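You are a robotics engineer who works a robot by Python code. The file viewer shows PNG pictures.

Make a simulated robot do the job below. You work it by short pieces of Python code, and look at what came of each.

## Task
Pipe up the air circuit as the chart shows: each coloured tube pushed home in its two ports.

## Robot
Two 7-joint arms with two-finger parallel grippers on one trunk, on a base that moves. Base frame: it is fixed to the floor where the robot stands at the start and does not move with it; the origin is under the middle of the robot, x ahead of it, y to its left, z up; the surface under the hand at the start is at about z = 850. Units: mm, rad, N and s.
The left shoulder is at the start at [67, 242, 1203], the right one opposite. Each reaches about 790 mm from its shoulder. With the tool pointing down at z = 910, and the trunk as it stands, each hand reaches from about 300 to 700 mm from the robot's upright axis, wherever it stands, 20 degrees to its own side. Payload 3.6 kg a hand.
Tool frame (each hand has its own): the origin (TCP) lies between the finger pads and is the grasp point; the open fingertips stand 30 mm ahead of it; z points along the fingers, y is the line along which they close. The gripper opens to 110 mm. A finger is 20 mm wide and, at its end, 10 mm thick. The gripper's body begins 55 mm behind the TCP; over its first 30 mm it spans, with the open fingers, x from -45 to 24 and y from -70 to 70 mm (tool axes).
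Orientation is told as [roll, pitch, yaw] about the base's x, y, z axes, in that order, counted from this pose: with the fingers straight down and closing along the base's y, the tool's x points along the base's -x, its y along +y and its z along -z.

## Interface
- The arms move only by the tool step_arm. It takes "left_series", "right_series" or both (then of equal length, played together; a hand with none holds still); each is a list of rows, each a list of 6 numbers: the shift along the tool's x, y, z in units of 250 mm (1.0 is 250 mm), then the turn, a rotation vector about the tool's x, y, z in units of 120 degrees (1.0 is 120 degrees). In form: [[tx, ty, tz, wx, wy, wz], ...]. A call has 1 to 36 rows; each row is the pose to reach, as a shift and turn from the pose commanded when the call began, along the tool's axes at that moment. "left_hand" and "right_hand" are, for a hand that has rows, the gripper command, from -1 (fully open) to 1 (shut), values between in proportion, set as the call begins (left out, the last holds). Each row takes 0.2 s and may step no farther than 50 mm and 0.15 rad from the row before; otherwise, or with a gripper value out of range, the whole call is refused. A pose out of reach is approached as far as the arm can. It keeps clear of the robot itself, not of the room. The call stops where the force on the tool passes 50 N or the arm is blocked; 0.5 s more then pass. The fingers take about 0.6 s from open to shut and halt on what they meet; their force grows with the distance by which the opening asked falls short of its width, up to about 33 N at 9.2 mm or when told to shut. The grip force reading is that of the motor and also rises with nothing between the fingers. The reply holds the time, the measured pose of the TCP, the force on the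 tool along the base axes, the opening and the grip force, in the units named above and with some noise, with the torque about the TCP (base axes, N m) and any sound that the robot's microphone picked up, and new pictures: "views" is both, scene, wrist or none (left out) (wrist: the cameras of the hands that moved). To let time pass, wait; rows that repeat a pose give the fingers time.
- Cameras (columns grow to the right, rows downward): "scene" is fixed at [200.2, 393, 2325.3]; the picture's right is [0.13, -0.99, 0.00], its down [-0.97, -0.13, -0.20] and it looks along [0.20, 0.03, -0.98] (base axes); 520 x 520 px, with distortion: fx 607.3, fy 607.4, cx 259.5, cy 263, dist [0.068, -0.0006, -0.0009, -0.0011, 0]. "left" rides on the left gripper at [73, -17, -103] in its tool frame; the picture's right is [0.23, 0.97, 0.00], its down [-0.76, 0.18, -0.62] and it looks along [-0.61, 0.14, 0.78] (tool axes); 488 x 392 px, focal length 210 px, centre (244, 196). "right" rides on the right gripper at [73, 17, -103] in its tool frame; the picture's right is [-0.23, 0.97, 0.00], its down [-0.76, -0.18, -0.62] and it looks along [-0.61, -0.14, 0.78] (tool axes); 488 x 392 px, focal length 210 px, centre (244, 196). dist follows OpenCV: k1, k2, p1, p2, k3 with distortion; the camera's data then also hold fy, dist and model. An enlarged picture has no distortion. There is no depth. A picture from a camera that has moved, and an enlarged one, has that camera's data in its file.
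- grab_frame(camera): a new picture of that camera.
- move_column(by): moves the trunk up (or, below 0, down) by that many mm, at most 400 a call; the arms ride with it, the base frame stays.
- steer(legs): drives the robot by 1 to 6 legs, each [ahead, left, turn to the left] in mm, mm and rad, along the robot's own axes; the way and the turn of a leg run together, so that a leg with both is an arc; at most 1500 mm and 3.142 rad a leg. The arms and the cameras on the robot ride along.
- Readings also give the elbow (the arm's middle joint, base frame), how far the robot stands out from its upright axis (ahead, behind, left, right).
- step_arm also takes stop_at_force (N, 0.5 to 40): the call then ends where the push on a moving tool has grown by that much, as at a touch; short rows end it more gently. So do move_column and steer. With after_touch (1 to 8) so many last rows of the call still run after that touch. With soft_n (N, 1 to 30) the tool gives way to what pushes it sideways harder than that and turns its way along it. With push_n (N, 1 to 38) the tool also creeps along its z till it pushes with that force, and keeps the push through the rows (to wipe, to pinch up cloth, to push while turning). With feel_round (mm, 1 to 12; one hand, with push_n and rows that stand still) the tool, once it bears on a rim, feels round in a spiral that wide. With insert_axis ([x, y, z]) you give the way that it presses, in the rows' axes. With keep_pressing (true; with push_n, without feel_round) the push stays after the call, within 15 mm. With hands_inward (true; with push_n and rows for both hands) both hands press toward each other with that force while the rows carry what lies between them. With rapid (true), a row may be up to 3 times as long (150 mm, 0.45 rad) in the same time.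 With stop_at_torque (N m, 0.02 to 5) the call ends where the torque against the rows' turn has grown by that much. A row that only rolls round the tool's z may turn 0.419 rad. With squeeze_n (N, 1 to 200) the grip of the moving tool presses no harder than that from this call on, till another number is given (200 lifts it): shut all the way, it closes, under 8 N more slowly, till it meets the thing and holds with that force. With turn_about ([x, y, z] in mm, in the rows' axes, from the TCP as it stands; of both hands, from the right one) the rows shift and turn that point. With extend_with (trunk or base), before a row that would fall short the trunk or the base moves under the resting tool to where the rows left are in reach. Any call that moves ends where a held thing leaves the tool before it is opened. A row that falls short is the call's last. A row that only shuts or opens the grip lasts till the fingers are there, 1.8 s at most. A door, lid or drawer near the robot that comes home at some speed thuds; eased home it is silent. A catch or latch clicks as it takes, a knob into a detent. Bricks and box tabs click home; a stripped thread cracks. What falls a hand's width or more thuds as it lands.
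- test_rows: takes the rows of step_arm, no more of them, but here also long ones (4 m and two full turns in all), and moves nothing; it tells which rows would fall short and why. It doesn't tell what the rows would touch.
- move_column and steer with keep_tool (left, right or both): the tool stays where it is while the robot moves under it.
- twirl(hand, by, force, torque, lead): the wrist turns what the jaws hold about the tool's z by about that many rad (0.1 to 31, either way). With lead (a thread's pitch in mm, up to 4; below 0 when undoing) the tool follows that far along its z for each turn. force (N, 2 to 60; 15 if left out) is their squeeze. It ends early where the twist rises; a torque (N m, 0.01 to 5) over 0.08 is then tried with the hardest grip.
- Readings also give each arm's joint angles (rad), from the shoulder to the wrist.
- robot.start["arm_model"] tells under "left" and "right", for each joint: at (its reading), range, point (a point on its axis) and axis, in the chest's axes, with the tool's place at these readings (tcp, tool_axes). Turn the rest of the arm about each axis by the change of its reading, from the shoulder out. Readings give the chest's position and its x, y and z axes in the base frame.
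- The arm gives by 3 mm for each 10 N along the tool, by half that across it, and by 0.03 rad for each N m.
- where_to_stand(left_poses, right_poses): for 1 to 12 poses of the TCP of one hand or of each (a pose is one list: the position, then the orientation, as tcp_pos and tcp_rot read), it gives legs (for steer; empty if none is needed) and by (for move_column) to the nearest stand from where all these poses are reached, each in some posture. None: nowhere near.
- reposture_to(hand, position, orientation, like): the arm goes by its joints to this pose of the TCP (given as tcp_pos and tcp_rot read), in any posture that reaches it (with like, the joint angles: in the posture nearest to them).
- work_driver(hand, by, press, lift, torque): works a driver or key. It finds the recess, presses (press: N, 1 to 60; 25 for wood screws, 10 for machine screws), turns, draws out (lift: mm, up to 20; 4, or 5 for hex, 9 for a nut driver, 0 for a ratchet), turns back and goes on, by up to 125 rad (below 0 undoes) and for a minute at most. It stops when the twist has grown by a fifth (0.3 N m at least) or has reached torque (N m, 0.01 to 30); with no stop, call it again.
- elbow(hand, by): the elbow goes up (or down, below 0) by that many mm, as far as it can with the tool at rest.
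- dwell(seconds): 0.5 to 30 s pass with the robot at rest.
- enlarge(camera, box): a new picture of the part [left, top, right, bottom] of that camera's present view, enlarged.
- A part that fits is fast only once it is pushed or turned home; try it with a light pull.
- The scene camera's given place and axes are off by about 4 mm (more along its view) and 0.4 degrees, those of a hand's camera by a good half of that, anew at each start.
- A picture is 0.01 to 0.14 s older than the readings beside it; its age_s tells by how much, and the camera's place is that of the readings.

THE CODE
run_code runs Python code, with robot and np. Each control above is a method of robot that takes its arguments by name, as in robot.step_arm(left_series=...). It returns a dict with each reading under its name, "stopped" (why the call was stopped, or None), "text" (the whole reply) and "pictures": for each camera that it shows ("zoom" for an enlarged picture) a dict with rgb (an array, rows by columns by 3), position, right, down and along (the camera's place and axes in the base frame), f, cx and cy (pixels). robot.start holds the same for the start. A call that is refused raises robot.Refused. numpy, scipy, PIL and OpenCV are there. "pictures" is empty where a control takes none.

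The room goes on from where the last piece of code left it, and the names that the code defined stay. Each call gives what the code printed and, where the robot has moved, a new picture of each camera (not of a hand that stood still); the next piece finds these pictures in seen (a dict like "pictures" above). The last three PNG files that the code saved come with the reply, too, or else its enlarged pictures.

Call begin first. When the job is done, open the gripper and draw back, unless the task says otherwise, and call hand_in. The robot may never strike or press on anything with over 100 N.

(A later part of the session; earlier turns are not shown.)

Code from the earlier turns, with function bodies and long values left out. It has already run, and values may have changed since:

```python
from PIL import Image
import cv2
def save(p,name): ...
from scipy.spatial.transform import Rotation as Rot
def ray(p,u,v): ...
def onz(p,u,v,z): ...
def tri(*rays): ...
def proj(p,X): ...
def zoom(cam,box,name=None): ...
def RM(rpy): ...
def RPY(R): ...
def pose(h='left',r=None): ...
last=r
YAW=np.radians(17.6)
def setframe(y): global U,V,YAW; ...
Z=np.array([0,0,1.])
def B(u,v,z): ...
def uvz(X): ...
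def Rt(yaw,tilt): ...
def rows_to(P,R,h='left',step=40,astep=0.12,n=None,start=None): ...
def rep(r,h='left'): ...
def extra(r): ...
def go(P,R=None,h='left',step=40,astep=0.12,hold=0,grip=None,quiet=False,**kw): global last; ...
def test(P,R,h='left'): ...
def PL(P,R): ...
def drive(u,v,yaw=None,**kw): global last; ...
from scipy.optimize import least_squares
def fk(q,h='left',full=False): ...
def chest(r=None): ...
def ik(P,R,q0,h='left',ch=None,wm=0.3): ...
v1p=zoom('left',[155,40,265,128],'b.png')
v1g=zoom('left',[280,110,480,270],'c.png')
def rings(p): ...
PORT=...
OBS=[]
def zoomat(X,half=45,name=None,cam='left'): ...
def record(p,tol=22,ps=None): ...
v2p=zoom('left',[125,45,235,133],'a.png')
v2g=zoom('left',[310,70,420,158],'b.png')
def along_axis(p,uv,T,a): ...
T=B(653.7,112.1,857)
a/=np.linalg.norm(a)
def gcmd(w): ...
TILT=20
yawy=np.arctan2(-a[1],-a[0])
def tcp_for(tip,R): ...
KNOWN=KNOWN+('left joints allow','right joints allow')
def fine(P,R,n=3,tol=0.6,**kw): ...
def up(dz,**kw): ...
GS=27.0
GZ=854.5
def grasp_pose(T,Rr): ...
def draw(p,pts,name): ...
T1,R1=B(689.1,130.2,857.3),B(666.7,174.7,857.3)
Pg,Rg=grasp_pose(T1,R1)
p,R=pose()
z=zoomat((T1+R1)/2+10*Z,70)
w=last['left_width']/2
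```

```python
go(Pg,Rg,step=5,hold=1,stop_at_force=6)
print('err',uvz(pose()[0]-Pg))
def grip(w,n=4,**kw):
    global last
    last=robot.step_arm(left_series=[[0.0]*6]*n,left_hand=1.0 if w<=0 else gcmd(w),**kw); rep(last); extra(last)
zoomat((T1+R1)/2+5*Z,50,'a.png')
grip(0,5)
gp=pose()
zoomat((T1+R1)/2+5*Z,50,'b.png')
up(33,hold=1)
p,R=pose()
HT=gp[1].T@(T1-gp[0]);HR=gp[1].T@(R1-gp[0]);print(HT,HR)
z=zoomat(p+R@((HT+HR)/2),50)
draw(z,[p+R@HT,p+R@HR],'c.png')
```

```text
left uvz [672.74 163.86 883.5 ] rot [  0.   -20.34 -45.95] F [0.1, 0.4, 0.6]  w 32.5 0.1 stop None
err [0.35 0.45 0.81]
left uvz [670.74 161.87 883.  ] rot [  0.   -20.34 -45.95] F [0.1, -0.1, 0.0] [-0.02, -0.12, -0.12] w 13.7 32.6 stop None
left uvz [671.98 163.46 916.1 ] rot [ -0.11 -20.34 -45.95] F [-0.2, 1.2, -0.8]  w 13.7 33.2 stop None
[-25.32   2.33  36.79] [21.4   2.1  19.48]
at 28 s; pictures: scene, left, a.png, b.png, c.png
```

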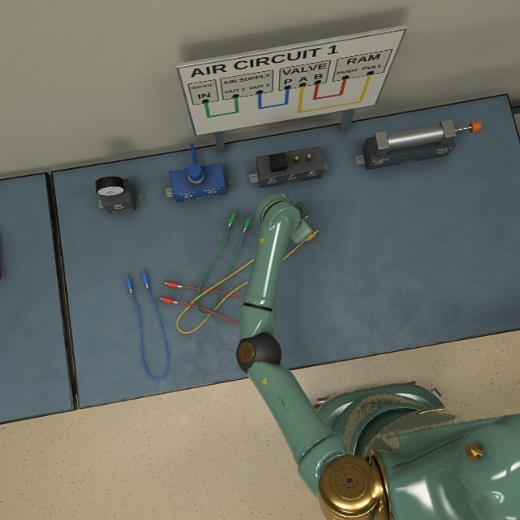

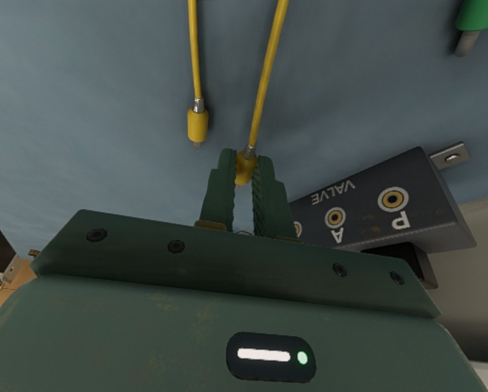

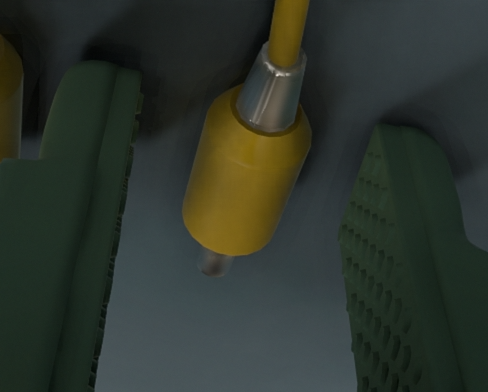

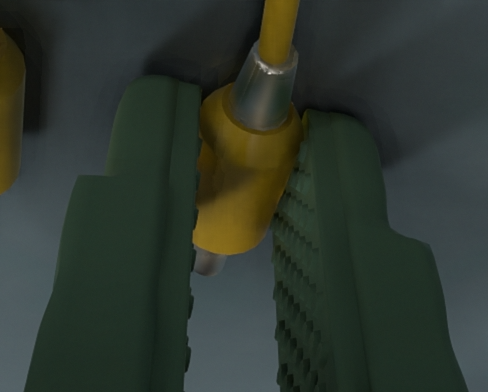

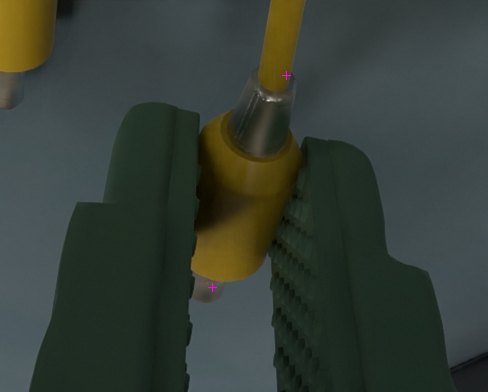

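```python
def inhand(z,uvt,prior):
    p,R=pose();o,d=ray(z,*uvt);o=R.T@(o-p);d=R.T@d
    return o+d*((prior-o)@d)
HT=inhand(z,(205,293),HT);HR=inhand(z,(275,82),HR);print(HT,HR,np.linalg.norm(HT-HR),np.degrees(np.arctan2((HT-HR)[2],-(HT-HR)[0])))
def port_pose(n,gap,tilt=None,dv=0,dz=0):
    R=Rt(YAW,TILT if tilt is None else tilt)
    return PORT[n]-gap*U+dv*V+dz*Z-R@HT,R
P,R=port_pose('A',30);test(P,R);test(*port_pose('A',-20))
go(P,R,step=20,astep=0.1)
fine(*port_pose('A',10),step=10)
for i in range(2):
    last=robot.dwell(seconds=0.7);rep(last)
p,R=pose()
z=zoomat(PORT['A']-10*U,45)
draw(z,[p+R@HT,p+R@HR,PORT['A']],'a.png')
print(last['left_joint angles'])
```

```text
[-26.27   1.37  36.23] [20.26  0.91 19.15] 49.57520359988513 20.148250895624294
every row is in reach
left hand would fall short: row 10 (row 10: the arm is stretched; short by 12.0 mm and 0.105 rad; the last pose is in reach with the trunk moved by -150.0 mm; with extend_with the robot looks for a place from which the rows are in reach)
left uvz [719.88 153.73 915.3 ] rot [  0.52 -20.28  17.48] F [0.4, 0.4, -0.5]  w 13.7 33.0 stop None
left uvz [740.01 154.68 916.1 ] rot [  0.17 -20.    17.48] F [-0.6, -0.2, 0.3]  w 13.7 33.1 stop None
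   err [-0.08  0.04  0.76]
left uvz [740.06 153.2  916.7 ] rot [  0.17 -20.    17.48] F [0.1, 0.0, -0.6] [-0.15, 0.09, -0.43] w 13.7 33.2 stop None
left uvz [740.03 153.42 916.5 ] rot [  0.17 -20.    17.48] F [0.6, -0.4, 0.5] [-0.13, -0.02, -0.1] w 13.7 33.0 stop None
[1.342, 0.199, -1.005, 0.686, 1.274, -1.497, 0.833]
at 35 s; pictures: scene, left, a.png
```

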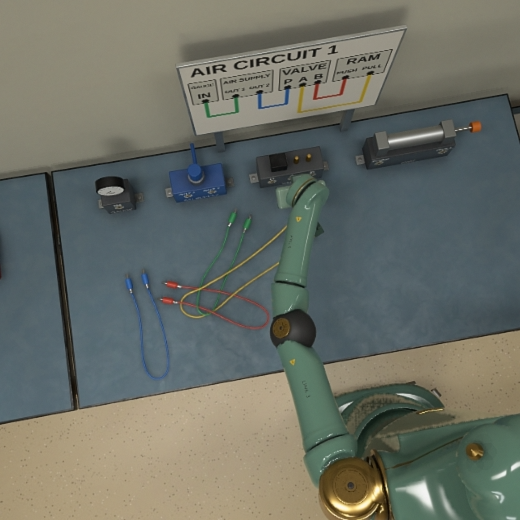

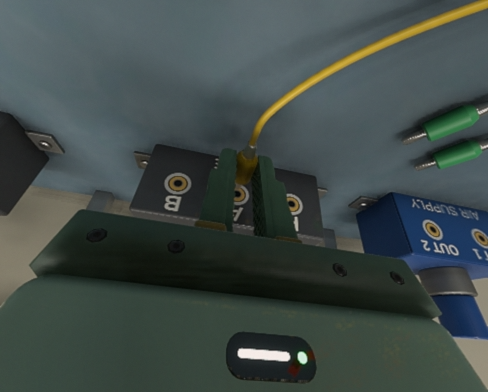

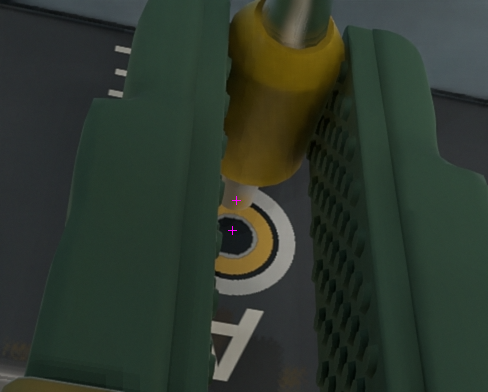

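```python
go(*port_pose('A',35),step=15)
last=robot.move_column(by=-110,keep_tool='left');rep(last);extra(last)
print(last['chest position'],last['chest axes'],last['stands out'],last['left_joint angles'],uvz(np.array(last['left_elbow'])),uvz(np.array(last['right_tcp_pos'])))
test(*port_pose('A',-25))
fine(*port_pose('A',6),step=10)
p,R=pose()
z=zoomat(PORT['A']-10*U,45)
draw(z,[p+R@HT,p+R@HR,PORT['A']],'a.png')
print(last['left_joint angles'])
```

```text
left uvz [714.46 156.49 915.2 ] rot [ -0.34 -19.94  17.59] F [0.3, 0.5, 0.4]  w 13.7 32.9 stop None
left uvz [714.31 156.33 917.  ] rot [ -0.34 -20.    17.7 ] F [-0.6, 0.1, -0.6]  w 13.7 32.9 stop None
  >> ['the right hand was carried 34.0 mm aside']
[128.3, -3.3, 1099.1] [[0.925, 0.2953, -0.2391], [-0.3041, 0.9526, 0.0], [0.2278, 0.0727, 0.971]] [703.0, 313.0, 435.0, 595.0] [1.477, 0.45, -0.97, 1.312, 1.581, -1.99, 1.311] [ 416.42  312.62 1012.6 ] [ 371.53 -333.55 1040.9 ]
every row is in reach
left uvz [743.77 154.96 914.8 ] rot [ -0.29 -19.54  17.7 ] F [-0.4, 0.0, 0.9]  w 13.7 33.0 stop None
   err [-0.32  0.32 -0.54]
[1.518, 0.36, -0.96, 1.101, 1.517, -1.918, 1.173]
at 41 s; pictures: scene, right, left, a.png
```

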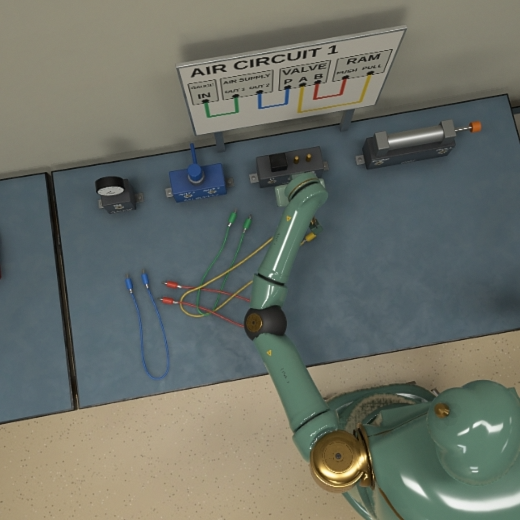

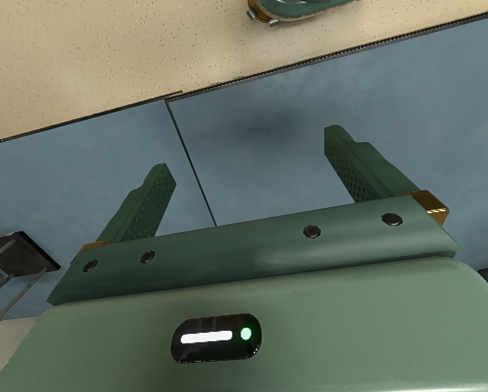

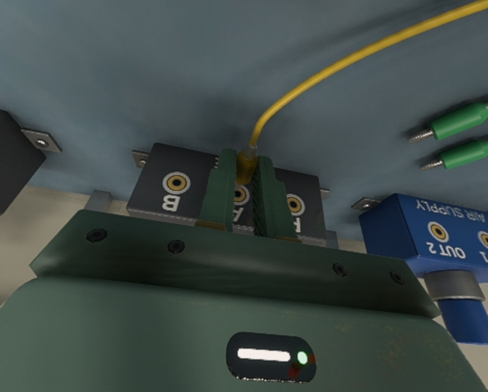

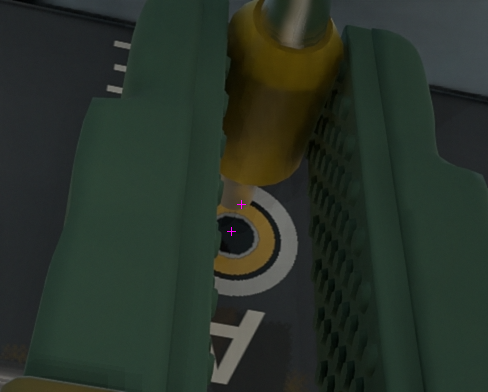

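```python
record(zoomat(PORT['B'],40));record(zoomat(PORT['P'],40))
def tipinfo(n):
    p,R=pose(); F=np.array(last.get('left_mean force',last['left_wrist_force']))
    print(' tip rel port',uvz(p+R@HT-PORT[n]),'F uvz',uvz(F),'T',last['left_torque'],'w',last['left_width'],'stop' if last['stopped'] else '')
def shift(d,step=1.0,hold=2,**kw):
    global last
    p,R=pose(); rows=rows_to(p+d,R,step=step); rows+=[rows[-1]]*hold
    last=robot.step_arm(left_series=rows,**kw); extra(last)
last=robot.dwell(seconds=0.5);tipinfo('A')
p,R=pose();e=uvz(p+R@HT-PORT['A'])
shift(B(3,-e[1],-e[2]+0.6),stop_at_force=5);tipinfo('A')
for i in range(5):
    shift(3*U,stop_at_force=5);tipinfo('A')
    if last['stopped']: break
zoomat(PORT['A']-10*U,45,'a.png');
```

```text
B miss 0.8 dia 14.2 | 
P miss 1.0 dia 13.5 | 
 tip rel port [-6.46  0.08 -0.65] F uvz [-0.03  0.13  0.05] T [-0.01, 0.0, -0.01] w 13.7 
 tip rel port [-3.51 -0.47  0.45] F uvz [-0.21 -0.48  0.02] T [0.0, -0.01, -0.01] w 13.7 
 tip rel port [-0.27  0.74  0.55] F uvz [0.22 0.29 0.08] T [-0.01, -0.01, -0.01] w 13.7 
 tip rel port [ 2.17 -0.2  -1.11] F uvz [-1.63  1.06  0.03] T [0.04, 0.04, 0.03] w 13.7 
 tip rel port [ 5.32  1.17 -0.88] F uvz [-2.7   2.36 -1.51] T [0.02, 0.11, 0.08] w 13.7 
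 tip rel port [ 6.58  1.61 -0.64] F uvz [-3.6   2.62  0.02] T [0.03, 0.06, 0.11] w 13.7 
 tip rel port [10.04  0.78  0.63] F uvz [-6.88  2.8  -0.54] T [0.03, 0.22, 0.1] w 13.7
at 50 s; pictures: scene, left, a.png
```

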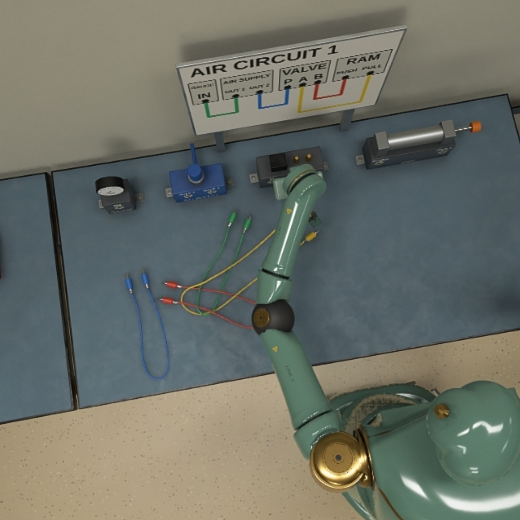

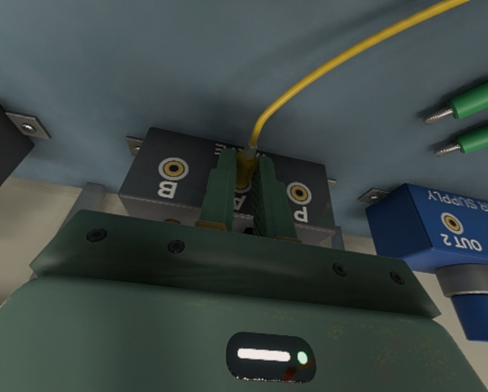

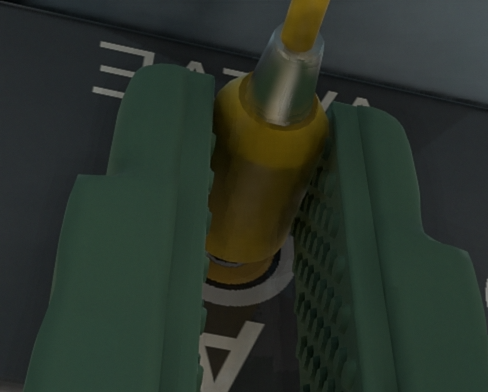

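```python
for i in range(6):
    F=uvz(np.array(last.get('left_mean force',last['left_wrist_force'])))
    shift(B(1.8,np.clip(F[1]*0.15,-.5,.5),np.clip(F[2]*0.15,-.5,.5)),stop_at_force=12);tipinfo('A')
    F=uvz(np.array(last.get('left_mean force',last['left_wrist_force'])))
    if last['stopped'] or F[0]<-20: break
zoomat(PORT['A']-10*U,45,'a.png');
```

```text
tip rel port [10.53  2.16  0.5 ] F uvz [-9.69  3.29 -0.92] T [-0.01, 0.32, 0.11] w 13.7 
 tip rel port [11.82  1.75 -0.21] F uvz [-13.07   1.48  -1.32] T [-0.06, 0.36, 0.08] w 13.7 
  >> ['heard: snap']
 tip rel port [13.51  1.78 -0.07] F uvz [-9.97  1.58  0.1 ] T [-0.05, 0.24, 0.08] w 13.7 
 tip rel port [14.65  2.48 -0.64] F uvz [-10.68   1.5   -0.33] T [0.01, 0.22, 0.05] w 13.7 
 tip rel port [14.7   2.44 -0.65] F uvz [-17.09   0.68  -0.29] T [-0.06, 0.37, 0.03] w 13.7 
 tip rel port [14.72  2.61 -0.59] F uvz [-23.99   0.82  -1.32] T [-0.13, 0.5, 0.04] w 13.7
at 56 s; pictures: scene, left, a.png
```

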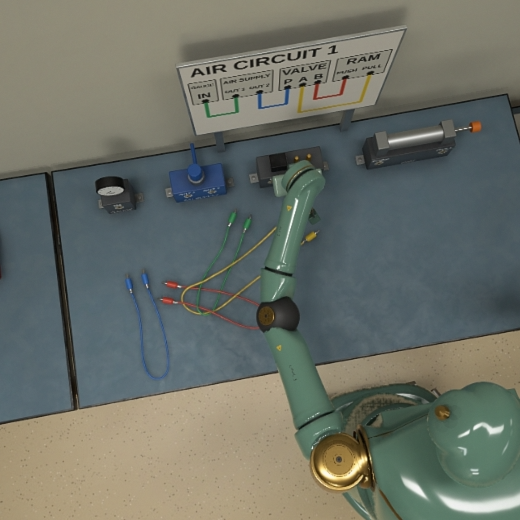

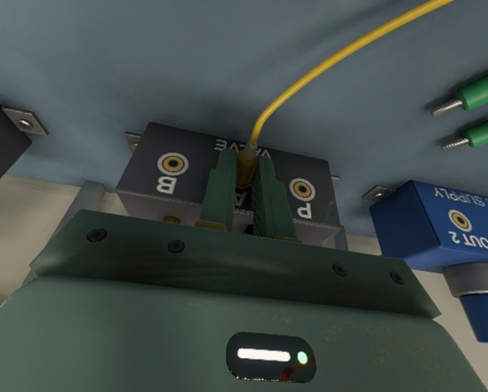

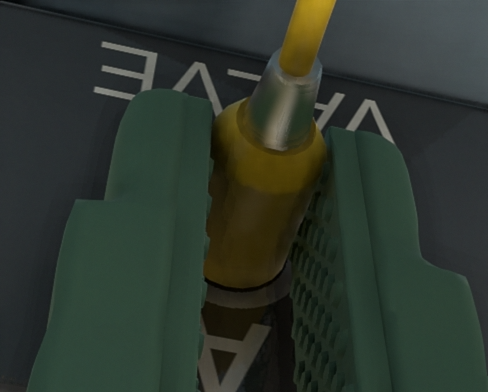

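```python
def Fu(): return uvz(np.array(last.get('left_mean force',last['left_wrist_force'])))
def tug(n):
    shift(Fu()[0]/3.7*U,step=1.5);tipinfo(n)
    for i in range(4):
        if Fu()[0]>3: break
        shift(-np.clip((4.5-Fu()[0])/3.7,0.4,1.5)*U);tipinfo(n)
    shift((Fu()[0]+1)/3.7*U);tipinfo(n)
tug('A')
def release(n,name='a.png'):
    grip(30,4)
    zoomat(PORT[n]-18*U,45,name)
    p,R=pose(); go(p-8*U+30*Z,R,step=10,stop_at_force=8,quiet=True)
    p,R=pose(); go(p-30*U+35*Z,R,step=20,hold=1)
release('A')
zoomat(PORT['A']-18*U,45,'b.png');
```

```text
tip rel port [14.73  2.61 -0.62] F uvz [-2.47  0.43 -1.05] T [0.0, 0.05, -0.01] w 13.7 
 tip rel port [14.72  2.46 -0.53] F uvz [ 3.43  0.51 -0.28] T [0.02, -0.12, 0.02] w 13.7 
 tip rel port [14.77  2.56 -0.54] F uvz [ 1.87 -0.3  -0.35] T [0.01, -0.07, 0.02] w 13.7 
left uvz [766.09 157.53 916.3 ] rot [ -0.29 -19.6   17.7 ] F [-0.3, -0.1, -0.8] [0.51, -0.07, 0.05] w 29.7 0.1 stop None
left uvz [727.88 155.8  979.3 ] rot [ -0.29 -19.71  17.7 ] F [0.5, 0.3, -0.2]  w 29.7 0.1 stop None
at 63 s; pictures: scene, left, a.png, b.png
```

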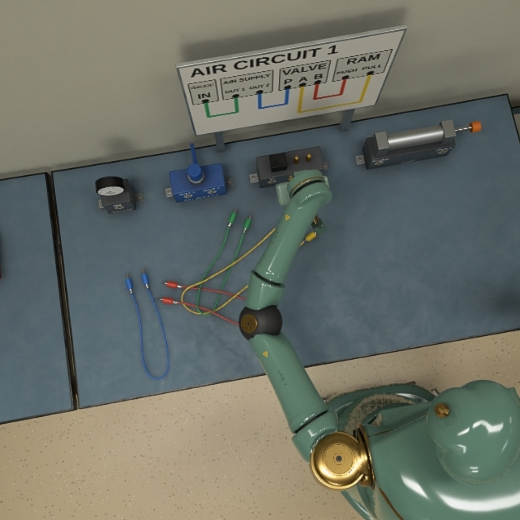

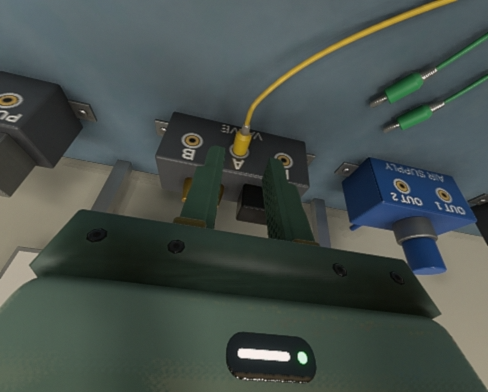

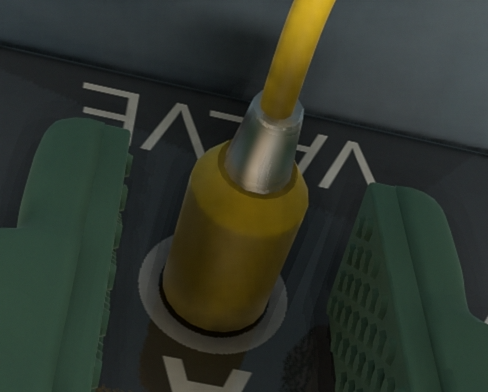

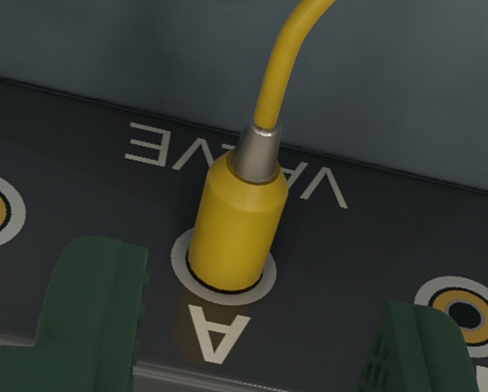

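```python
T2,R2=B(653.7,112.1,857.3),B(630.9,156.7,857.3)
Pg,Rg=grasp_pose(T2,R2)
test(Pg+60*Z,Rg)
go(Pg+60*Z,Rg,grip=gcmd(32),hold=2)
z=zoomat((T2+R2)/2,50)
draw(z,[T2,R2],'a.png')
```

```text
every row is in reach
left uvz [634.58 145.11 944.2 ] rot [  0.23 -20.11 -45.44] F [0.3, 0.6, -0.3] [-0.64, -0.24, -0.33] w 32.1 0.0 stop None
at 66 s; pictures: scene, left, a.png
```

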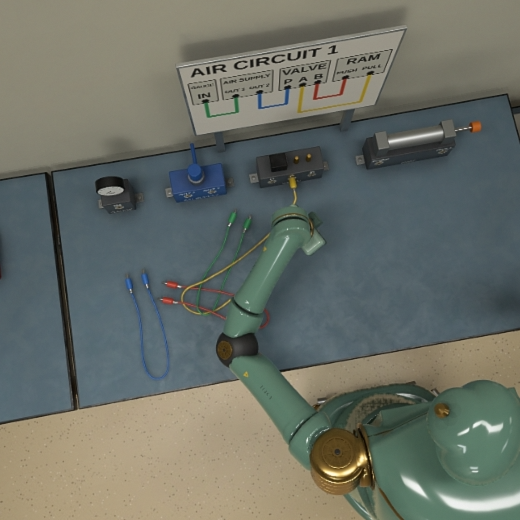

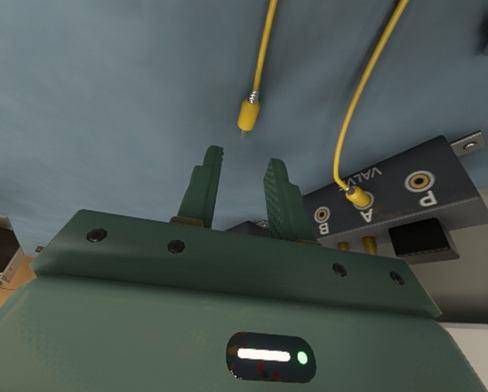

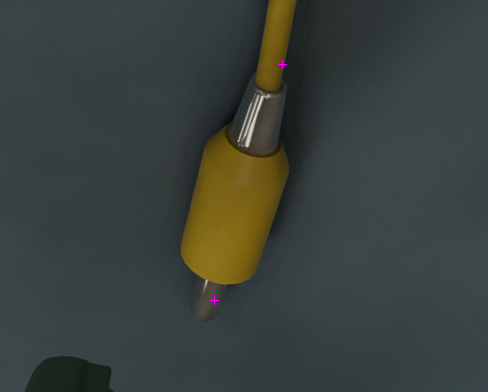

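```python
def plug_from(z,uvt,uvr,h=857.3):
    T,Rr=onz(z,*uvt,h),onz(z,*uvr,h);print('plug',uvz(T),uvz(Rr),np.linalg.norm(T-Rr),'yaw',np.degrees(np.arctan2(*(T-Rr)[1::-1])));return T,Rr
def pick(T,Rr,lift=33,w=32):
    global HT,HR,zh
    Pg,Rg=grasp_pose(T,Rr)
    fine(Pg+14*Z,Rg,grip=gcmd(w),step=20)
    shift(Pg-pose()[0],step=3,stop_at_force=6)
    print('err',uvz(pose()[0]-Pg),last['stopped'])
    if last['stopped']: return
    zoomat((T+Rr)/2+5*Z,50,'a.png')
    grip(0,5)
    p,R=pose();HT=R.T@(T-p);HR=R.T@(Rr-p);print(HT,HR)
    up(lift,hold=2,step=15)
    p,R=pose()
    zh=zoomat(p+R@((HT+HR)/2),50)
    draw(zh,[p+R@HT,p+R@HR],'c.png')
T2,R2=plug_from(z,(204,316),(269,87))
pick(T2,R2)
```

```text
plug [654.82 107.56 857.3 ] [631.97 152.54 857.3 ] 50.45949442511585 yaw -45.47280340884483
left uvz [639.48 141.04 895.1 ] rot [ -0.69 -20.17 -44.98] F [-0.1, -1.2, 0.2]  w 32.1 0.0 stop None
   err [ 1.64  0.06 -1.59]
err [0.37 0.36 1.11] None
left uvz [637.7 141.4 883.3] rot [ -0.52 -20.   -44.98] F [-1.1, -0.2, -0.2] [0.09, -0.35, 0.12] w 13.6 33.3 stop None
[-26.74  -0.06  37.4 ] [20.67  0.22 20.14]
left uvz [639.09 141.8  914.6 ] rot [ -0.69 -20.   -44.86] F [0.1, 0.3, -0.3] [-0.31, 0.13, -0.07] w 13.6 33.5 stop None
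at 73 s; pictures: scene, left, a.png, c.png
```

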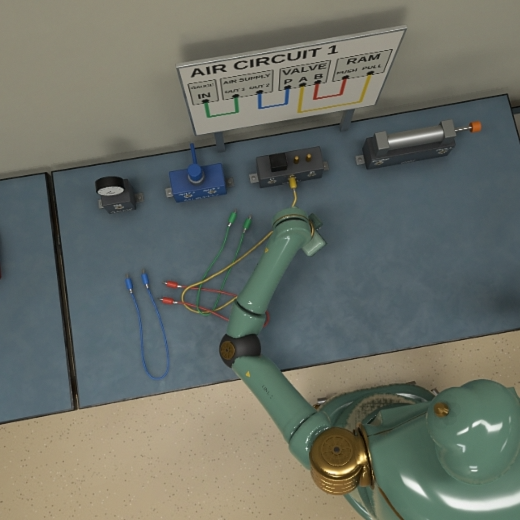

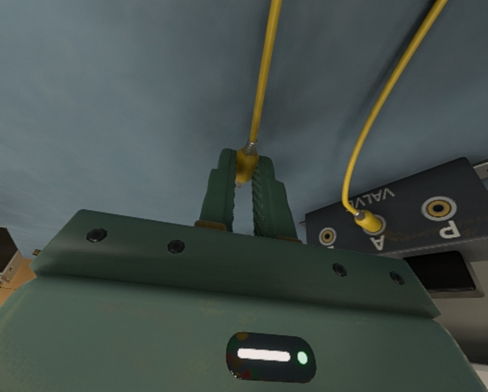

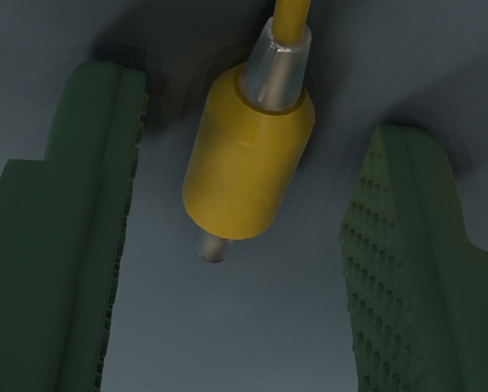

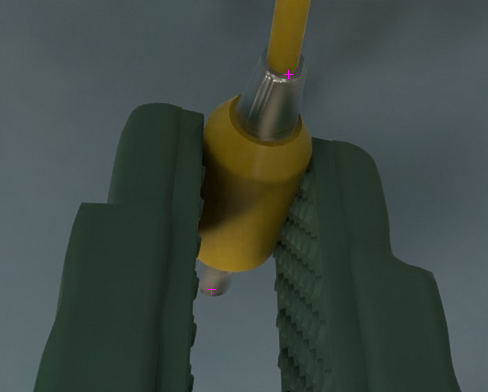

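```python
HT=inhand(zh,(213,286),HT);HR=inhand(zh,(286,59),HR);print(HT,HR,np.linalg.norm(HT-HR),np.degrees(np.arctan2((HT-HR)[2],-(HT-HR)[0])))
drive(35,-200,stop_at_force=8);rep(last)
zoom('scene',[110,170,350,410],'a.png');
```

```text
[-26.34   0.21  37.65] [22.18 -0.41 20.86] 51.350323567039545 19.091796728954296
robot [  35.31 -203.19    0.  ] 17.704395869542438 [656.0, 313.0, 470.0, 595.0] None
left uvz [637.77 -17.46 916.3 ] rot [ -0.57 -20.   -45.09] F [-1.1, -0.7, -0.4]  w 13.6 32.8 stop None
at 77 s; pictures: scene, right, left, a.png
```

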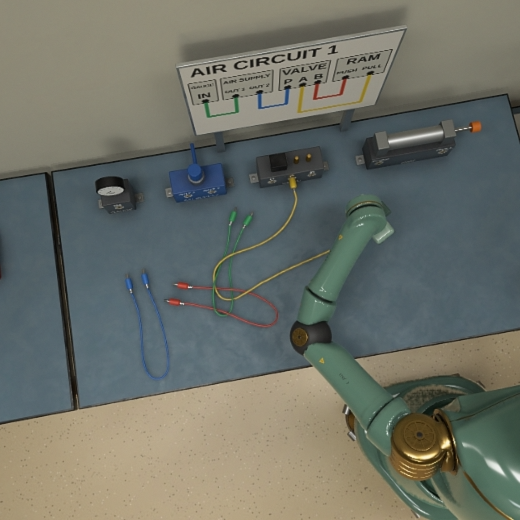

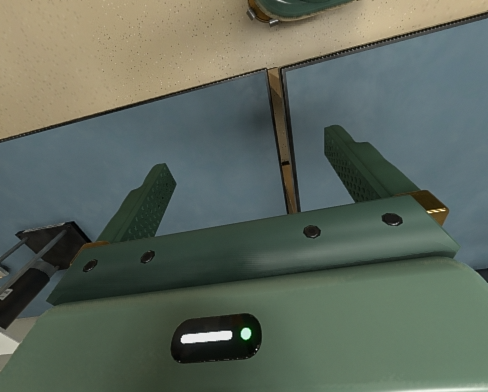

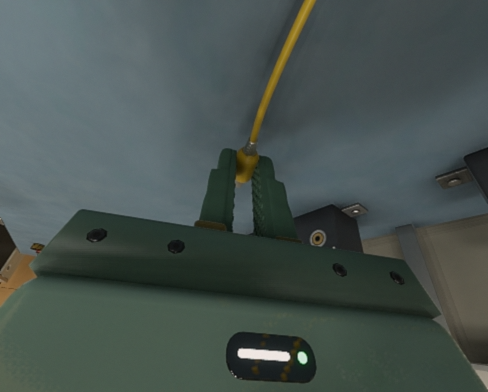

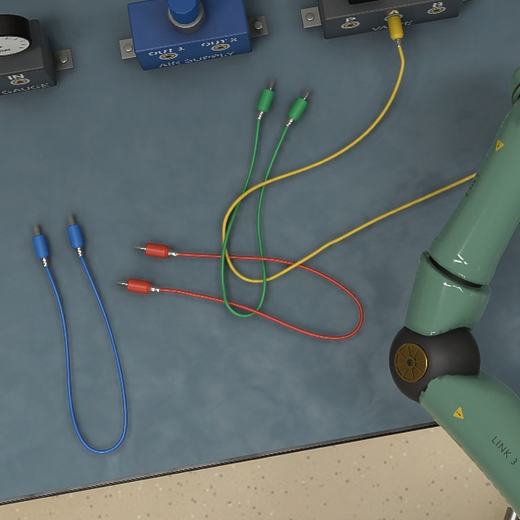

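```python
zoom('scene',[195,255,275,335],'a.png');
pr=seen['right']
for uv in [(18,233),(75,222),(93,244),(280,70),(295,210)]: print(uv,uvz(onz(pr,*uv,850)))
print(uvz(np.array(last['right_tcp_pos'])),uvz(np.array(last['right_elbow'])))
zoom('right',[0,150,200,392],'b.png');
```

```text
(18, 233) [ 487.54 -983.35  850.  ]
(75, 222) [ 486.49 -851.04  850.  ]
(93, 244) [ 545.58 -852.55  850.  ]
(280, 70) [ 326.95 -439.9   850.  ]
(295, 210) [ 544.34 -442.65  850.  ]
[ 372.77 -492.05 1042.2 ] [ 218.24 -723.87 1208.3 ]
at 77 s; pictures: a.png, b.png
```

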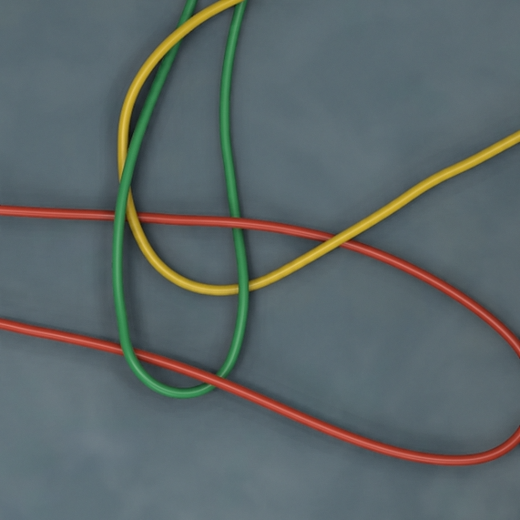

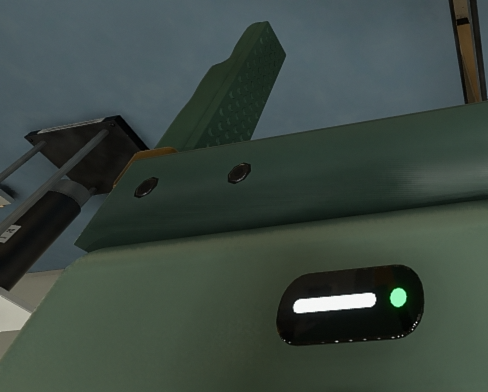

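```python
def laydown(w=32):
    p,R=pose(); dz=(GZ+0.5)-(p+30*R[:,2])[2]
    if dz<-15: shift((dz+12)*Z,step=15); p,R=pose(); dz=(GZ+0.5)-(p+30*R[:,2])[2]
    shift(dz*Z,step=3,stop_at_force=5); rep(last)
    grip(w,4)
    p,R=pose(); out=(p+R@HT,p+R@HR)
    up(30,step=10,quiet=True); up(70,step=30)
    return out
Y2=laydown()
go(B(560,20,1020),Rt(YAW,TILT))
drive(35,260)
```

```text
left uvz [637.33 -15.54 882.3 ] rot [ -0.46 -20.11 -45.03] F [0.7, 0.4, 2.8] [1.13, 0.37, 2.28] w 13.6 32.9 stop None
left uvz [638.48 -15.9  881.2 ] rot [ -0.46 -20.11 -45.03] F [-0.2, 1.5, 1.2] [0.0, 0.38, 1.84] w 31.6 0.9 stop None
left uvz [638.95 -15.42 982.6 ] rot [ -0.57 -20.11 -45.03] F [-0.4, 0.6, -0.2]  w 31.6 0.1 stop None
left uvz [ 559.18   19.85 1018.8 ] rot [  0.   -20.05  17.53] F [-0.6, -1.1, -0.6]  w 31.6 0.0 stop None
robot [ 35.02 268.48   0.  ] 17.76169164905552 [547.0, 312.0, 529.0, 596.0] None
at 88 s; pictures: scene, right, left
```

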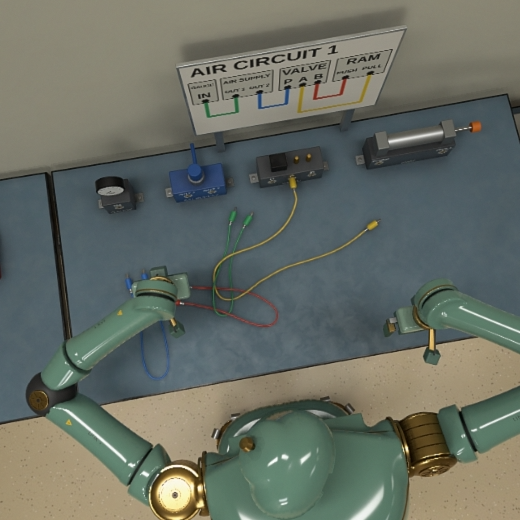

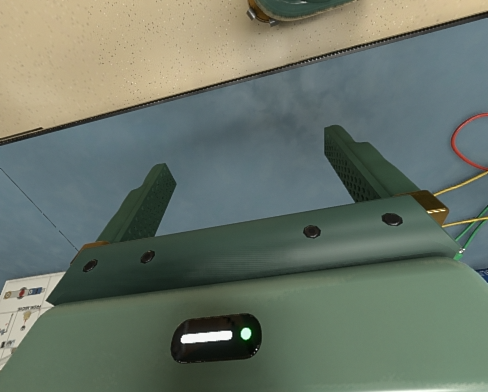

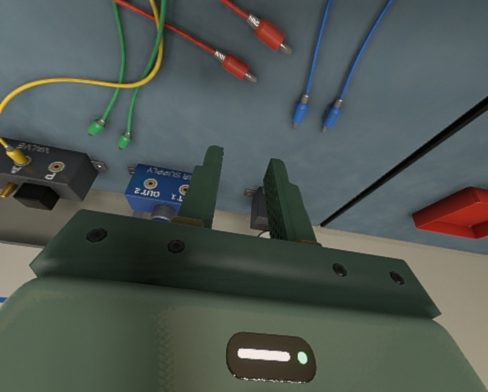

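```python
def solve_ports():
    for n in PORT:
        o=[(a,b) for k,a,b,_ in OBS if k==n]
        if len(o)>1:
            X,e=tri(*o);print(n,uvz(X),e);PORT[n]=X
PORT['O1']=B(787,424,890);PORT['O2']=B(787,364,890);PORT['IN']=B(787,590,890)
zr1=zoom('left',[195,0,345,140],'a.png')
for P,R,ns in [(B(690,395,965),Rt(YAW,25),['O1','O2']),(B(680,480,960),Rt(YAW-0.45,20),['O1','O2']),(B(690,600,965),Rt(YAW,25),['IN']),(B(680,520,960),Rt(YAW+0.45,20),['IN'])]:
    test(P,R);go(P,R,hold=3,grip=-1)
    last=robot.dwell(seconds=0.6)
    record(zoomat(np.mean([PORT[n] for n in ns],0),60 if len(ns)>1 else 40,'b.png'))
solve_ports()
```

```text
every row is in reach
left uvz [688.64 394.23 964.8 ] rot [ -0.11 -25.04  17.7 ] F [-0.6, -0.1, -0.1] [0.49, 0.32, -0.14] w 109.8 0.0 stop None
O1 miss 6.8 dia 13.4 | O2 miss 6.7 dia 13.8 | 
every row is in reach
left uvz [679.83 480.22 960.9 ] rot [ -0.06 -20.    -8.25] F [-0.9, 0.1, 0.0] [0.02, -0.04, 0.33] w 109.8 0.0 stop None
O2 miss 7.0 dia 13.7 | O1 miss 7.7 dia 13.4 | 
every row is in reach
left uvz [691.5  601.36 966.5 ] rot [ -0.06 -24.92  17.42] F [-0.2, -0.7, 0.2] [0.05, 0.49, 0.02] w 109.8 0.1 stop None
IN miss 3.4 dia 13.7 | 
every row is in reach
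left uvz [679.87 520.39 959.1 ] rot [  0.06 -20.28  43.32] F [-0.2, 0.0, 0.3] [0.22, -0.1, -0.29] w 109.8 0.2 stop None
IN miss 4.0 dia 13.3 | 
IN [786.66 586.23 889.88] [0.53 0.43 0.79]
O1 [784.76 416.78 891.12] [0.63 0.63]
O2 [787.07 356.33 889.7 ] [0.61 1.06 1.  ]
P [787.18 206.16 890.48] [0.89 0.37 0.64 0.64 0.82]
A [787.17 156.01 890.29] [0.78 0.42 0.56 0.4 ]
B [787.29 106.01 890.38] [0.88 0.13 0.41 0.43 0.6 ]
at 97 s; pictures: scene, left, a.png, b.png
```

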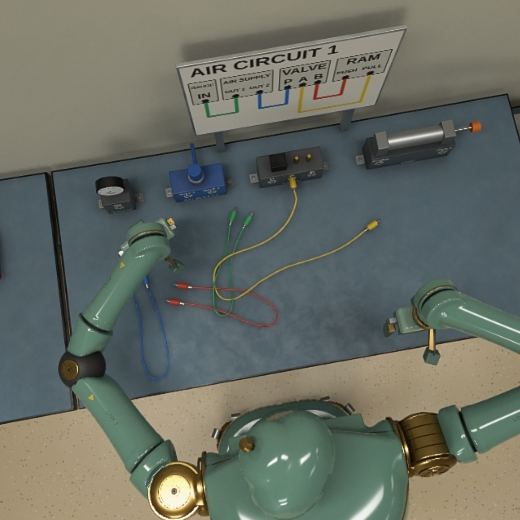

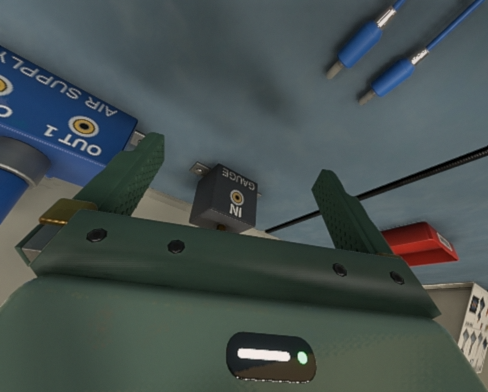

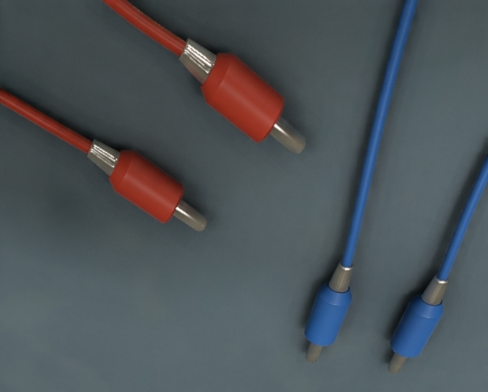

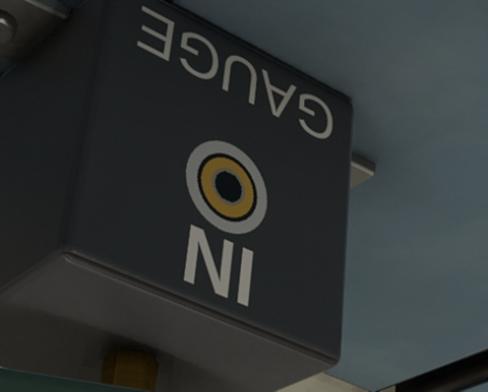

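```python
names=['IN','O1','O2','P','A','B']
def res(x):
    t,w=x[:3],x[3:6];out=[]
    for n,o,d,(p,R) in OBS:
        if n not in names: continue
        X=B(x[6],x[8+names.index(n)],x[7])
        o2=o+R@t;d2=Rot.from_rotvec(R@w).apply(d)
        out+=list(np.cross(X-o2,d2)/0.5)
    return np.r_[out,t/2.0,w/0.004]
s=least_squares(res,np.r_[np.zeros(6),787,890,[uvz(PORT[n])[1] for n in names]]);print(s.x[:3],np.degrees(s.x[3:6]),s.x[6:],np.sqrt(np.mean(s.fun[:-6]**2)))
for n,v in [('IN',586.2),('O1',416.3),('O2',356.3)]: PORT[n]=B(787.1,v,890.3)
Tr1,Rr1=plug_from(zr1,(203,226),(92,147));Tr2,Rr2=plug_from(zr1,(302,148),(186,48))
Tb1,Rb1=plug_from(zr1,(313,357),(346,265));Tb2,Rb2=plug_from(zr1,(395,368),(440,280))
Pg,Rg=grasp_pose(Tr1,Rr1)
test(Pg+60*Z,Rg)
```

```text
[2.15 1.91 0.65] [ 0.06 -0.32  0.01] [786.46 889.87 587.96 418.42 358.11 208.04 157.8  107.71] 0.7024208001539668
plug [583.45 489.84 857.3 ] [565.8  443.49 857.3 ] 49.591319160114075 yaw 86.74709049335891
plug [547.69 516.65 857.3 ] [529.83 470.01 857.3 ] 49.94361073255785 yaw 86.64780271136105
plug [631.57 557.67 857.3 ] [584.15 551.38 857.3 ] 47.83340467093722 yaw 25.155107088642424
plug [626.98 598.13 857.3 ] [580.29 591.72 857.3 ] 47.12262232537886 yaw 25.413769010749014
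every row is in reach
at 97 s; pictures: scene
```

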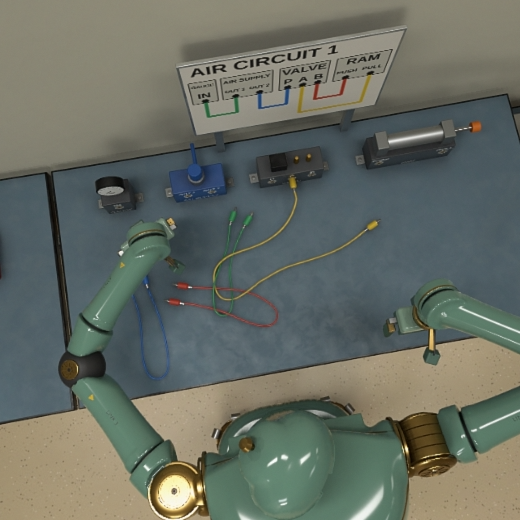

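```python
CT,CW=s.x[:3].copy(),s.x[3:6].copy()
for i,n in enumerate(names): PORT[n]=B(786.6,s.x[8+i]-0.2,890.0)
rr=robot.grab_frame(camera='left');print([k for k in rr.keys()])
rr=robot.step_arm(left_series=[[0.0]*6],views='wrist');last=rr
pc=rr['pictures']['left'];p,R=pose()
MP=R.T@(pc['position']-p);MA=R.T@np.c_[pc['right'],pc['down'],pc['along']];print(MP,MA)
def fixcam(q):
    q=dict(q);Rc=np.c_[q['right'],q['down'],q['along']];R=Rot.from_matrix(Rc@MA.T).as_matrix();p=q['position']-R@MP
    q['tool']=(p,R);q['position']=q['position']+R@CT;D=Rot.from_rotvec(R@CW).as_matrix()
    for k in('right','down','along'): q[k]=D@q[k]
    return q
_zoom=zoom
def zoom(cam,box,name=None):
    q=_zoom(cam,box,name); return fixcam(q) if cam=='left' else q
def inhand(z,uvt,prior):
    p,R=z['tool'];o,d=ray(z,*uvt);o=R.T@(o-p);d=R.T@d
    return o+d*((prior-o)@d)
print(inhand(fixcam(zh),(213,286),HT),inhand(fixcam(zh),(286,59),HR))
zz=fixcam(zr1);Tr1,Rr1=plug_from(zz,(203,226),(92,147))
Pg,Rg=grasp_pose(Tr1,Rr1)
go(Pg+60*Z,Rg,grip=gcmd(32),hold=2)
z=zoomat((Tr1+Rr1)/2,50)
draw(z,[Tr1,Rr1],'a.png')
```

```text
['stopped', 'text', 'taken', 'pictures']
[  74.39  -18.16 -101.21] [[ 0.23 -0.76 -0.61]
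 [ 0.97  0.18  0.14]
 [ 0.   -0.62  0.78]]
[-23.88   2.24  39.16] [25.22  1.43 21.86]
plug [582.62 491.42 857.3 ] [564.96 445.22 857.3 ] 49.46211943799413 yaw 86.68935638222237
left uvz [569.23 454.03 942.5 ] rot [  0.29 -20.17  87.09] F [0.0, 0.0, 0.0] [-0.18, -0.7, -0.9] w 31.9 0.1 stop None
at 99 s; pictures: scene, left, a.png
```

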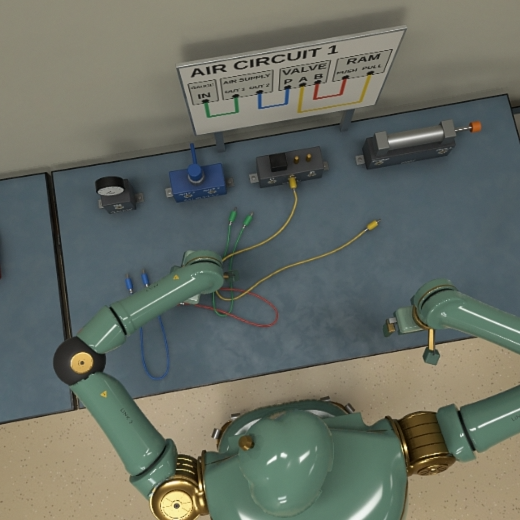

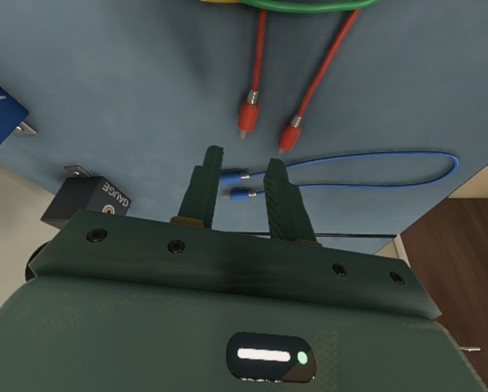

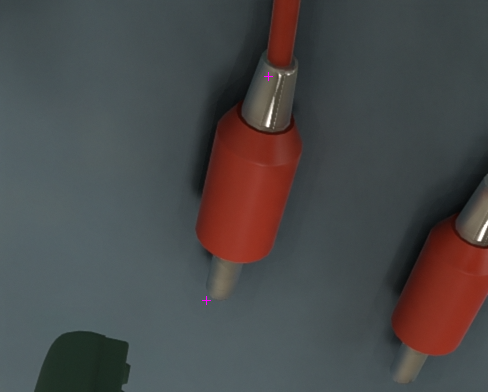

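```python
for i in range(4):
    last=robot.step_arm(left_series=[[0.0]*6]*2,views='wrist')
    pc=last['pictures']['left'];p,R=pose()
    print(uvz(p),R.T@(pc['position']-p),np.degrees(Rot.from_matrix(R.T@np.c_[pc['right'],pc['down'],pc['along']]@MA.T).as_rotvec()),pc['age_s'])
z=zoom('left',[195,125,315,221]);p,R=z['tool'];w=last['left_width']/2
draw(z,[p+R@np.array([x,y,zz_]) for x in(-10,10) for y in(-w,w) for zz_ in (30,15,0)],'a.png')
z=zoomat((Tr1+Rr1)/2,50,'b.png')
```

```text
[569.24 453.72 942.9 ] [  74.15  -16.04 -101.78] [0.11 0.11 0.01] 0.054
[569.24 453.72 942.9 ] [  74.13  -15.94 -101.88] [0.11 0.12 0.02] 0.055
[569.24 453.72 942.9 ] [  74.12  -16.04 -101.88] [0.12 0.12 0.01] 0.056
[569.24 453.72 942.9 ] [  74.12  -16.04 -101.88] [0.12 0.12 0.02] 0.024
at 101 s; pictures: scene, a.png, b.png
```

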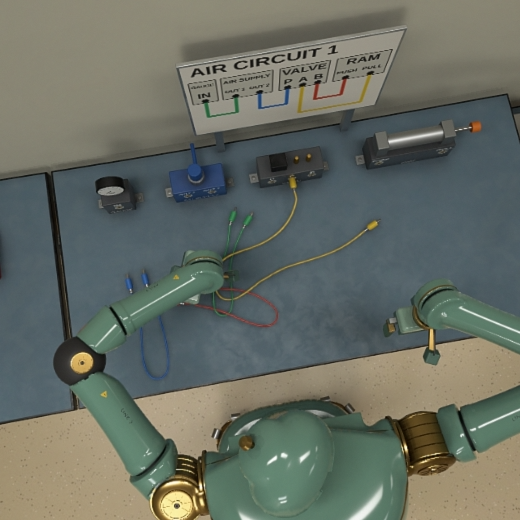

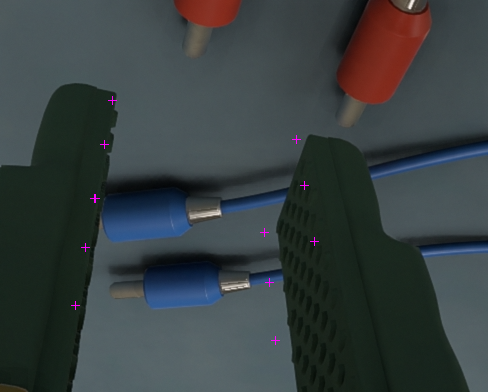

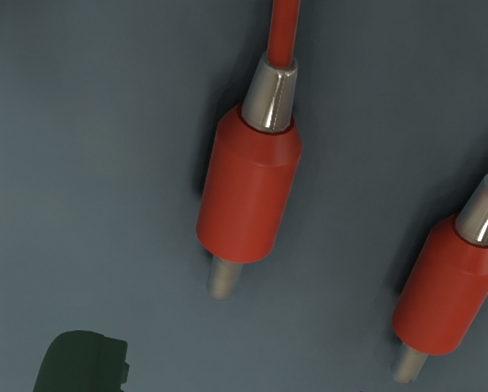

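```python
Ms=[];As=[]
p00=None;cum=np.zeros(3)
for d in [(0,0,0),(3,0,0),(3,0,0),(0,3,0),(0,3,0),(0,0,-3),(0,0,-3),(-3,0,0),(-3,0,0),(0,-3,0),(0,-3,0),(0,0,3),(0,0,3)]:
    row=[x/250 for x in d]+[0.,0.,0.];cum+=d
    last=robot.step_arm(left_series=[row]*3,views='wrist')
    pc=last['pictures']['left'] if 'left' in last['pictures'] else robot.grab_frame(camera='left')['pictures']['left']
    p,R=pose()
    if p00 is None: p00,c00,R00=p,pc['position'],R
    Ms.append(R.T@(pc['position']-p));As.append(R.T@np.c_[pc['right'],pc['down'],pc['along']])
    print(cum,'tcp',R00.T@(p-p00)-cum,'cam',R00.T@(pc['position']-c00)-cum,Ms[-1])
print(np.mean(Ms,0),np.std(Ms,0));print(np.round(np.mean(As,0),4).tolist())
```

```text
[0. 0. 0.] tcp [0. 0. 0.] cam [0. 0. 0.] [  74.31  -16.14 -101.71]
[3. 0. 0.] tcp [-1.21  0.02  0.52] cam [-2.64 -0.22 -0.45] [  72.88  -16.59 -102.64]
[6. 0. 0.] tcp [-0.52  0.33  0.66] cam [-1.1   0.76  0.45] [  73.59  -15.82 -102.  ]
[6. 3. 0.] tcp [-1.8   2.21  1.36] cam [-1.55  1.18 -0.12] [  74.46  -17.28 -103.25]
[6. 6. 0.] tcp [-1.99  0.02  1.01] cam [-2.38 -0.29 -0.87] [  73.79  -16.77 -103.64]
[ 6.  6. -3.] tcp [-0.35  0.7   1.39] cam [-2.59  0.49 -0.03] [  72.01  -16.35 -103.18]
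[ 6.  6. -6.] tcp [-0.95  0.47  0.46] cam [-0.56 -0.06 -0.75] [  74.61  -16.47 -103.01]
[ 3.  6. -6.] tcp [-0.63  0.73  1.54] cam [-0.78 -0.38  0.42] [  74.08  -17.05 -102.93]
[ 0.  6. -6.] tcp [-1.23  0.7   0.73] cam [-0.36 -0.25  0.94] [  75.1   -17.08 -101.56]
[ 0.  3. -6.] tcp [-1.04  0.29  1.49] cam [-0.92 -1.15 -0.89] [  74.37  -17.17 -104.21]
[ 0.  0. -6.] tcp [-1.81  0.82  0.92] cam [-1.74 -0.19  0.67] [  74.3   -16.95 -102.05]
[ 0.  0. -3.] tcp [-0.89  0.61  0.77] cam [-1.   -0.77  1.55] [  74.34  -17.32 -100.87]
[0. 0. 0.] tcp [-1.02  0.86  0.59] cam [-1.45 -0.43 -0.11] [  73.91  -17.53 -102.37]
[  73.98  -16.81 -102.57] [0.77 0.49 0.89]
[[0.2273, -0.7618, -0.6066], [0.9738, 0.1784, 0.1408], [0.0009, -0.6228, 0.7824]]
at 110 s; pictures: scene
```

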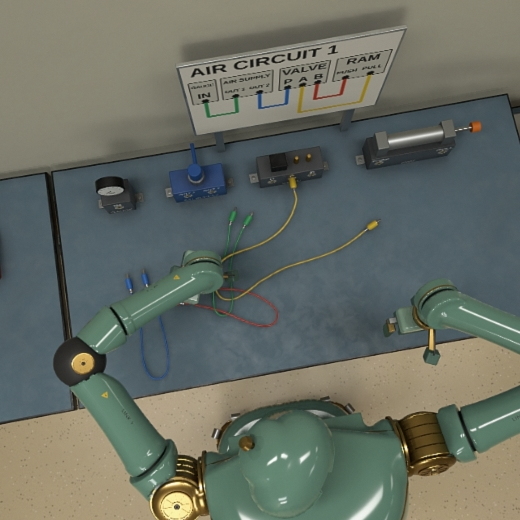

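```python
MP=np.array([73.4,-16.9,-102.8]);MA=Rot.from_matrix(np.mean(As,0)).as_matrix();CT=np.zeros(3);CW=np.zeros(3)
for n,v in zip(names,[586.2,416.2,356.2,206.1,156.1,106.1]): PORT[n]=B(787.1,v,890.3)
def pose2():
    q=fixcam(robot.grab_frame(camera='left')['pictures']['left']);p,R=pose()
    return (p+q['tool'][0])/2,R
def fine(P,R,**kw):
    go(P,R,hold=2,quiet=True,**kw)
    if not last['stopped']:
        st=pose2()
        if np.linalg.norm(st[0]-P)>1.3 or np.linalg.norm(Rot.from_matrix(st[1].T@R).as_rotvec())>0.012:
            rows=rows_to(P,R,start=st);globals()['last']=robot.step_arm(left_series=rows+[rows[-1]]*2);extra(last)
    rep(last); print('   err',uvz(pose2()[0]-P))
def pick(T,Rr,lift=33,w=32):
    global HT,HR,zh
    Pg,Rg=grasp_pose(T,Rr)
    fine(Pg+14*Z,Rg,grip=gcmd(w),step=20)
    shift(Pg-pose2()[0],step=3,stop_at_force=6)
    p1=pose2()[0];print('err',uvz(p1-Pg),last['stopped'])
    if last['stopped']: return
    zoomat((T+Rr)/2+5*Z,50,'a.png')
    grip(0,5)
    p,R=pose2();p=(p+p1)/2;HT=R.T@(T-p);HR=R.T@(Rr-p);print(HT,HR)
    up(lift,hold=2,step=15)
    zh=zoom('left',[196,125,296,205]);p,R=zh['tool']
    draw(zh,[p+R@HT,p+R@HR],'c.png')
z=zoomat((Tr1+Rr1)/2,50,'b.png');zr1b=z
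```

```text
at 110 s; pictures: b.png
```

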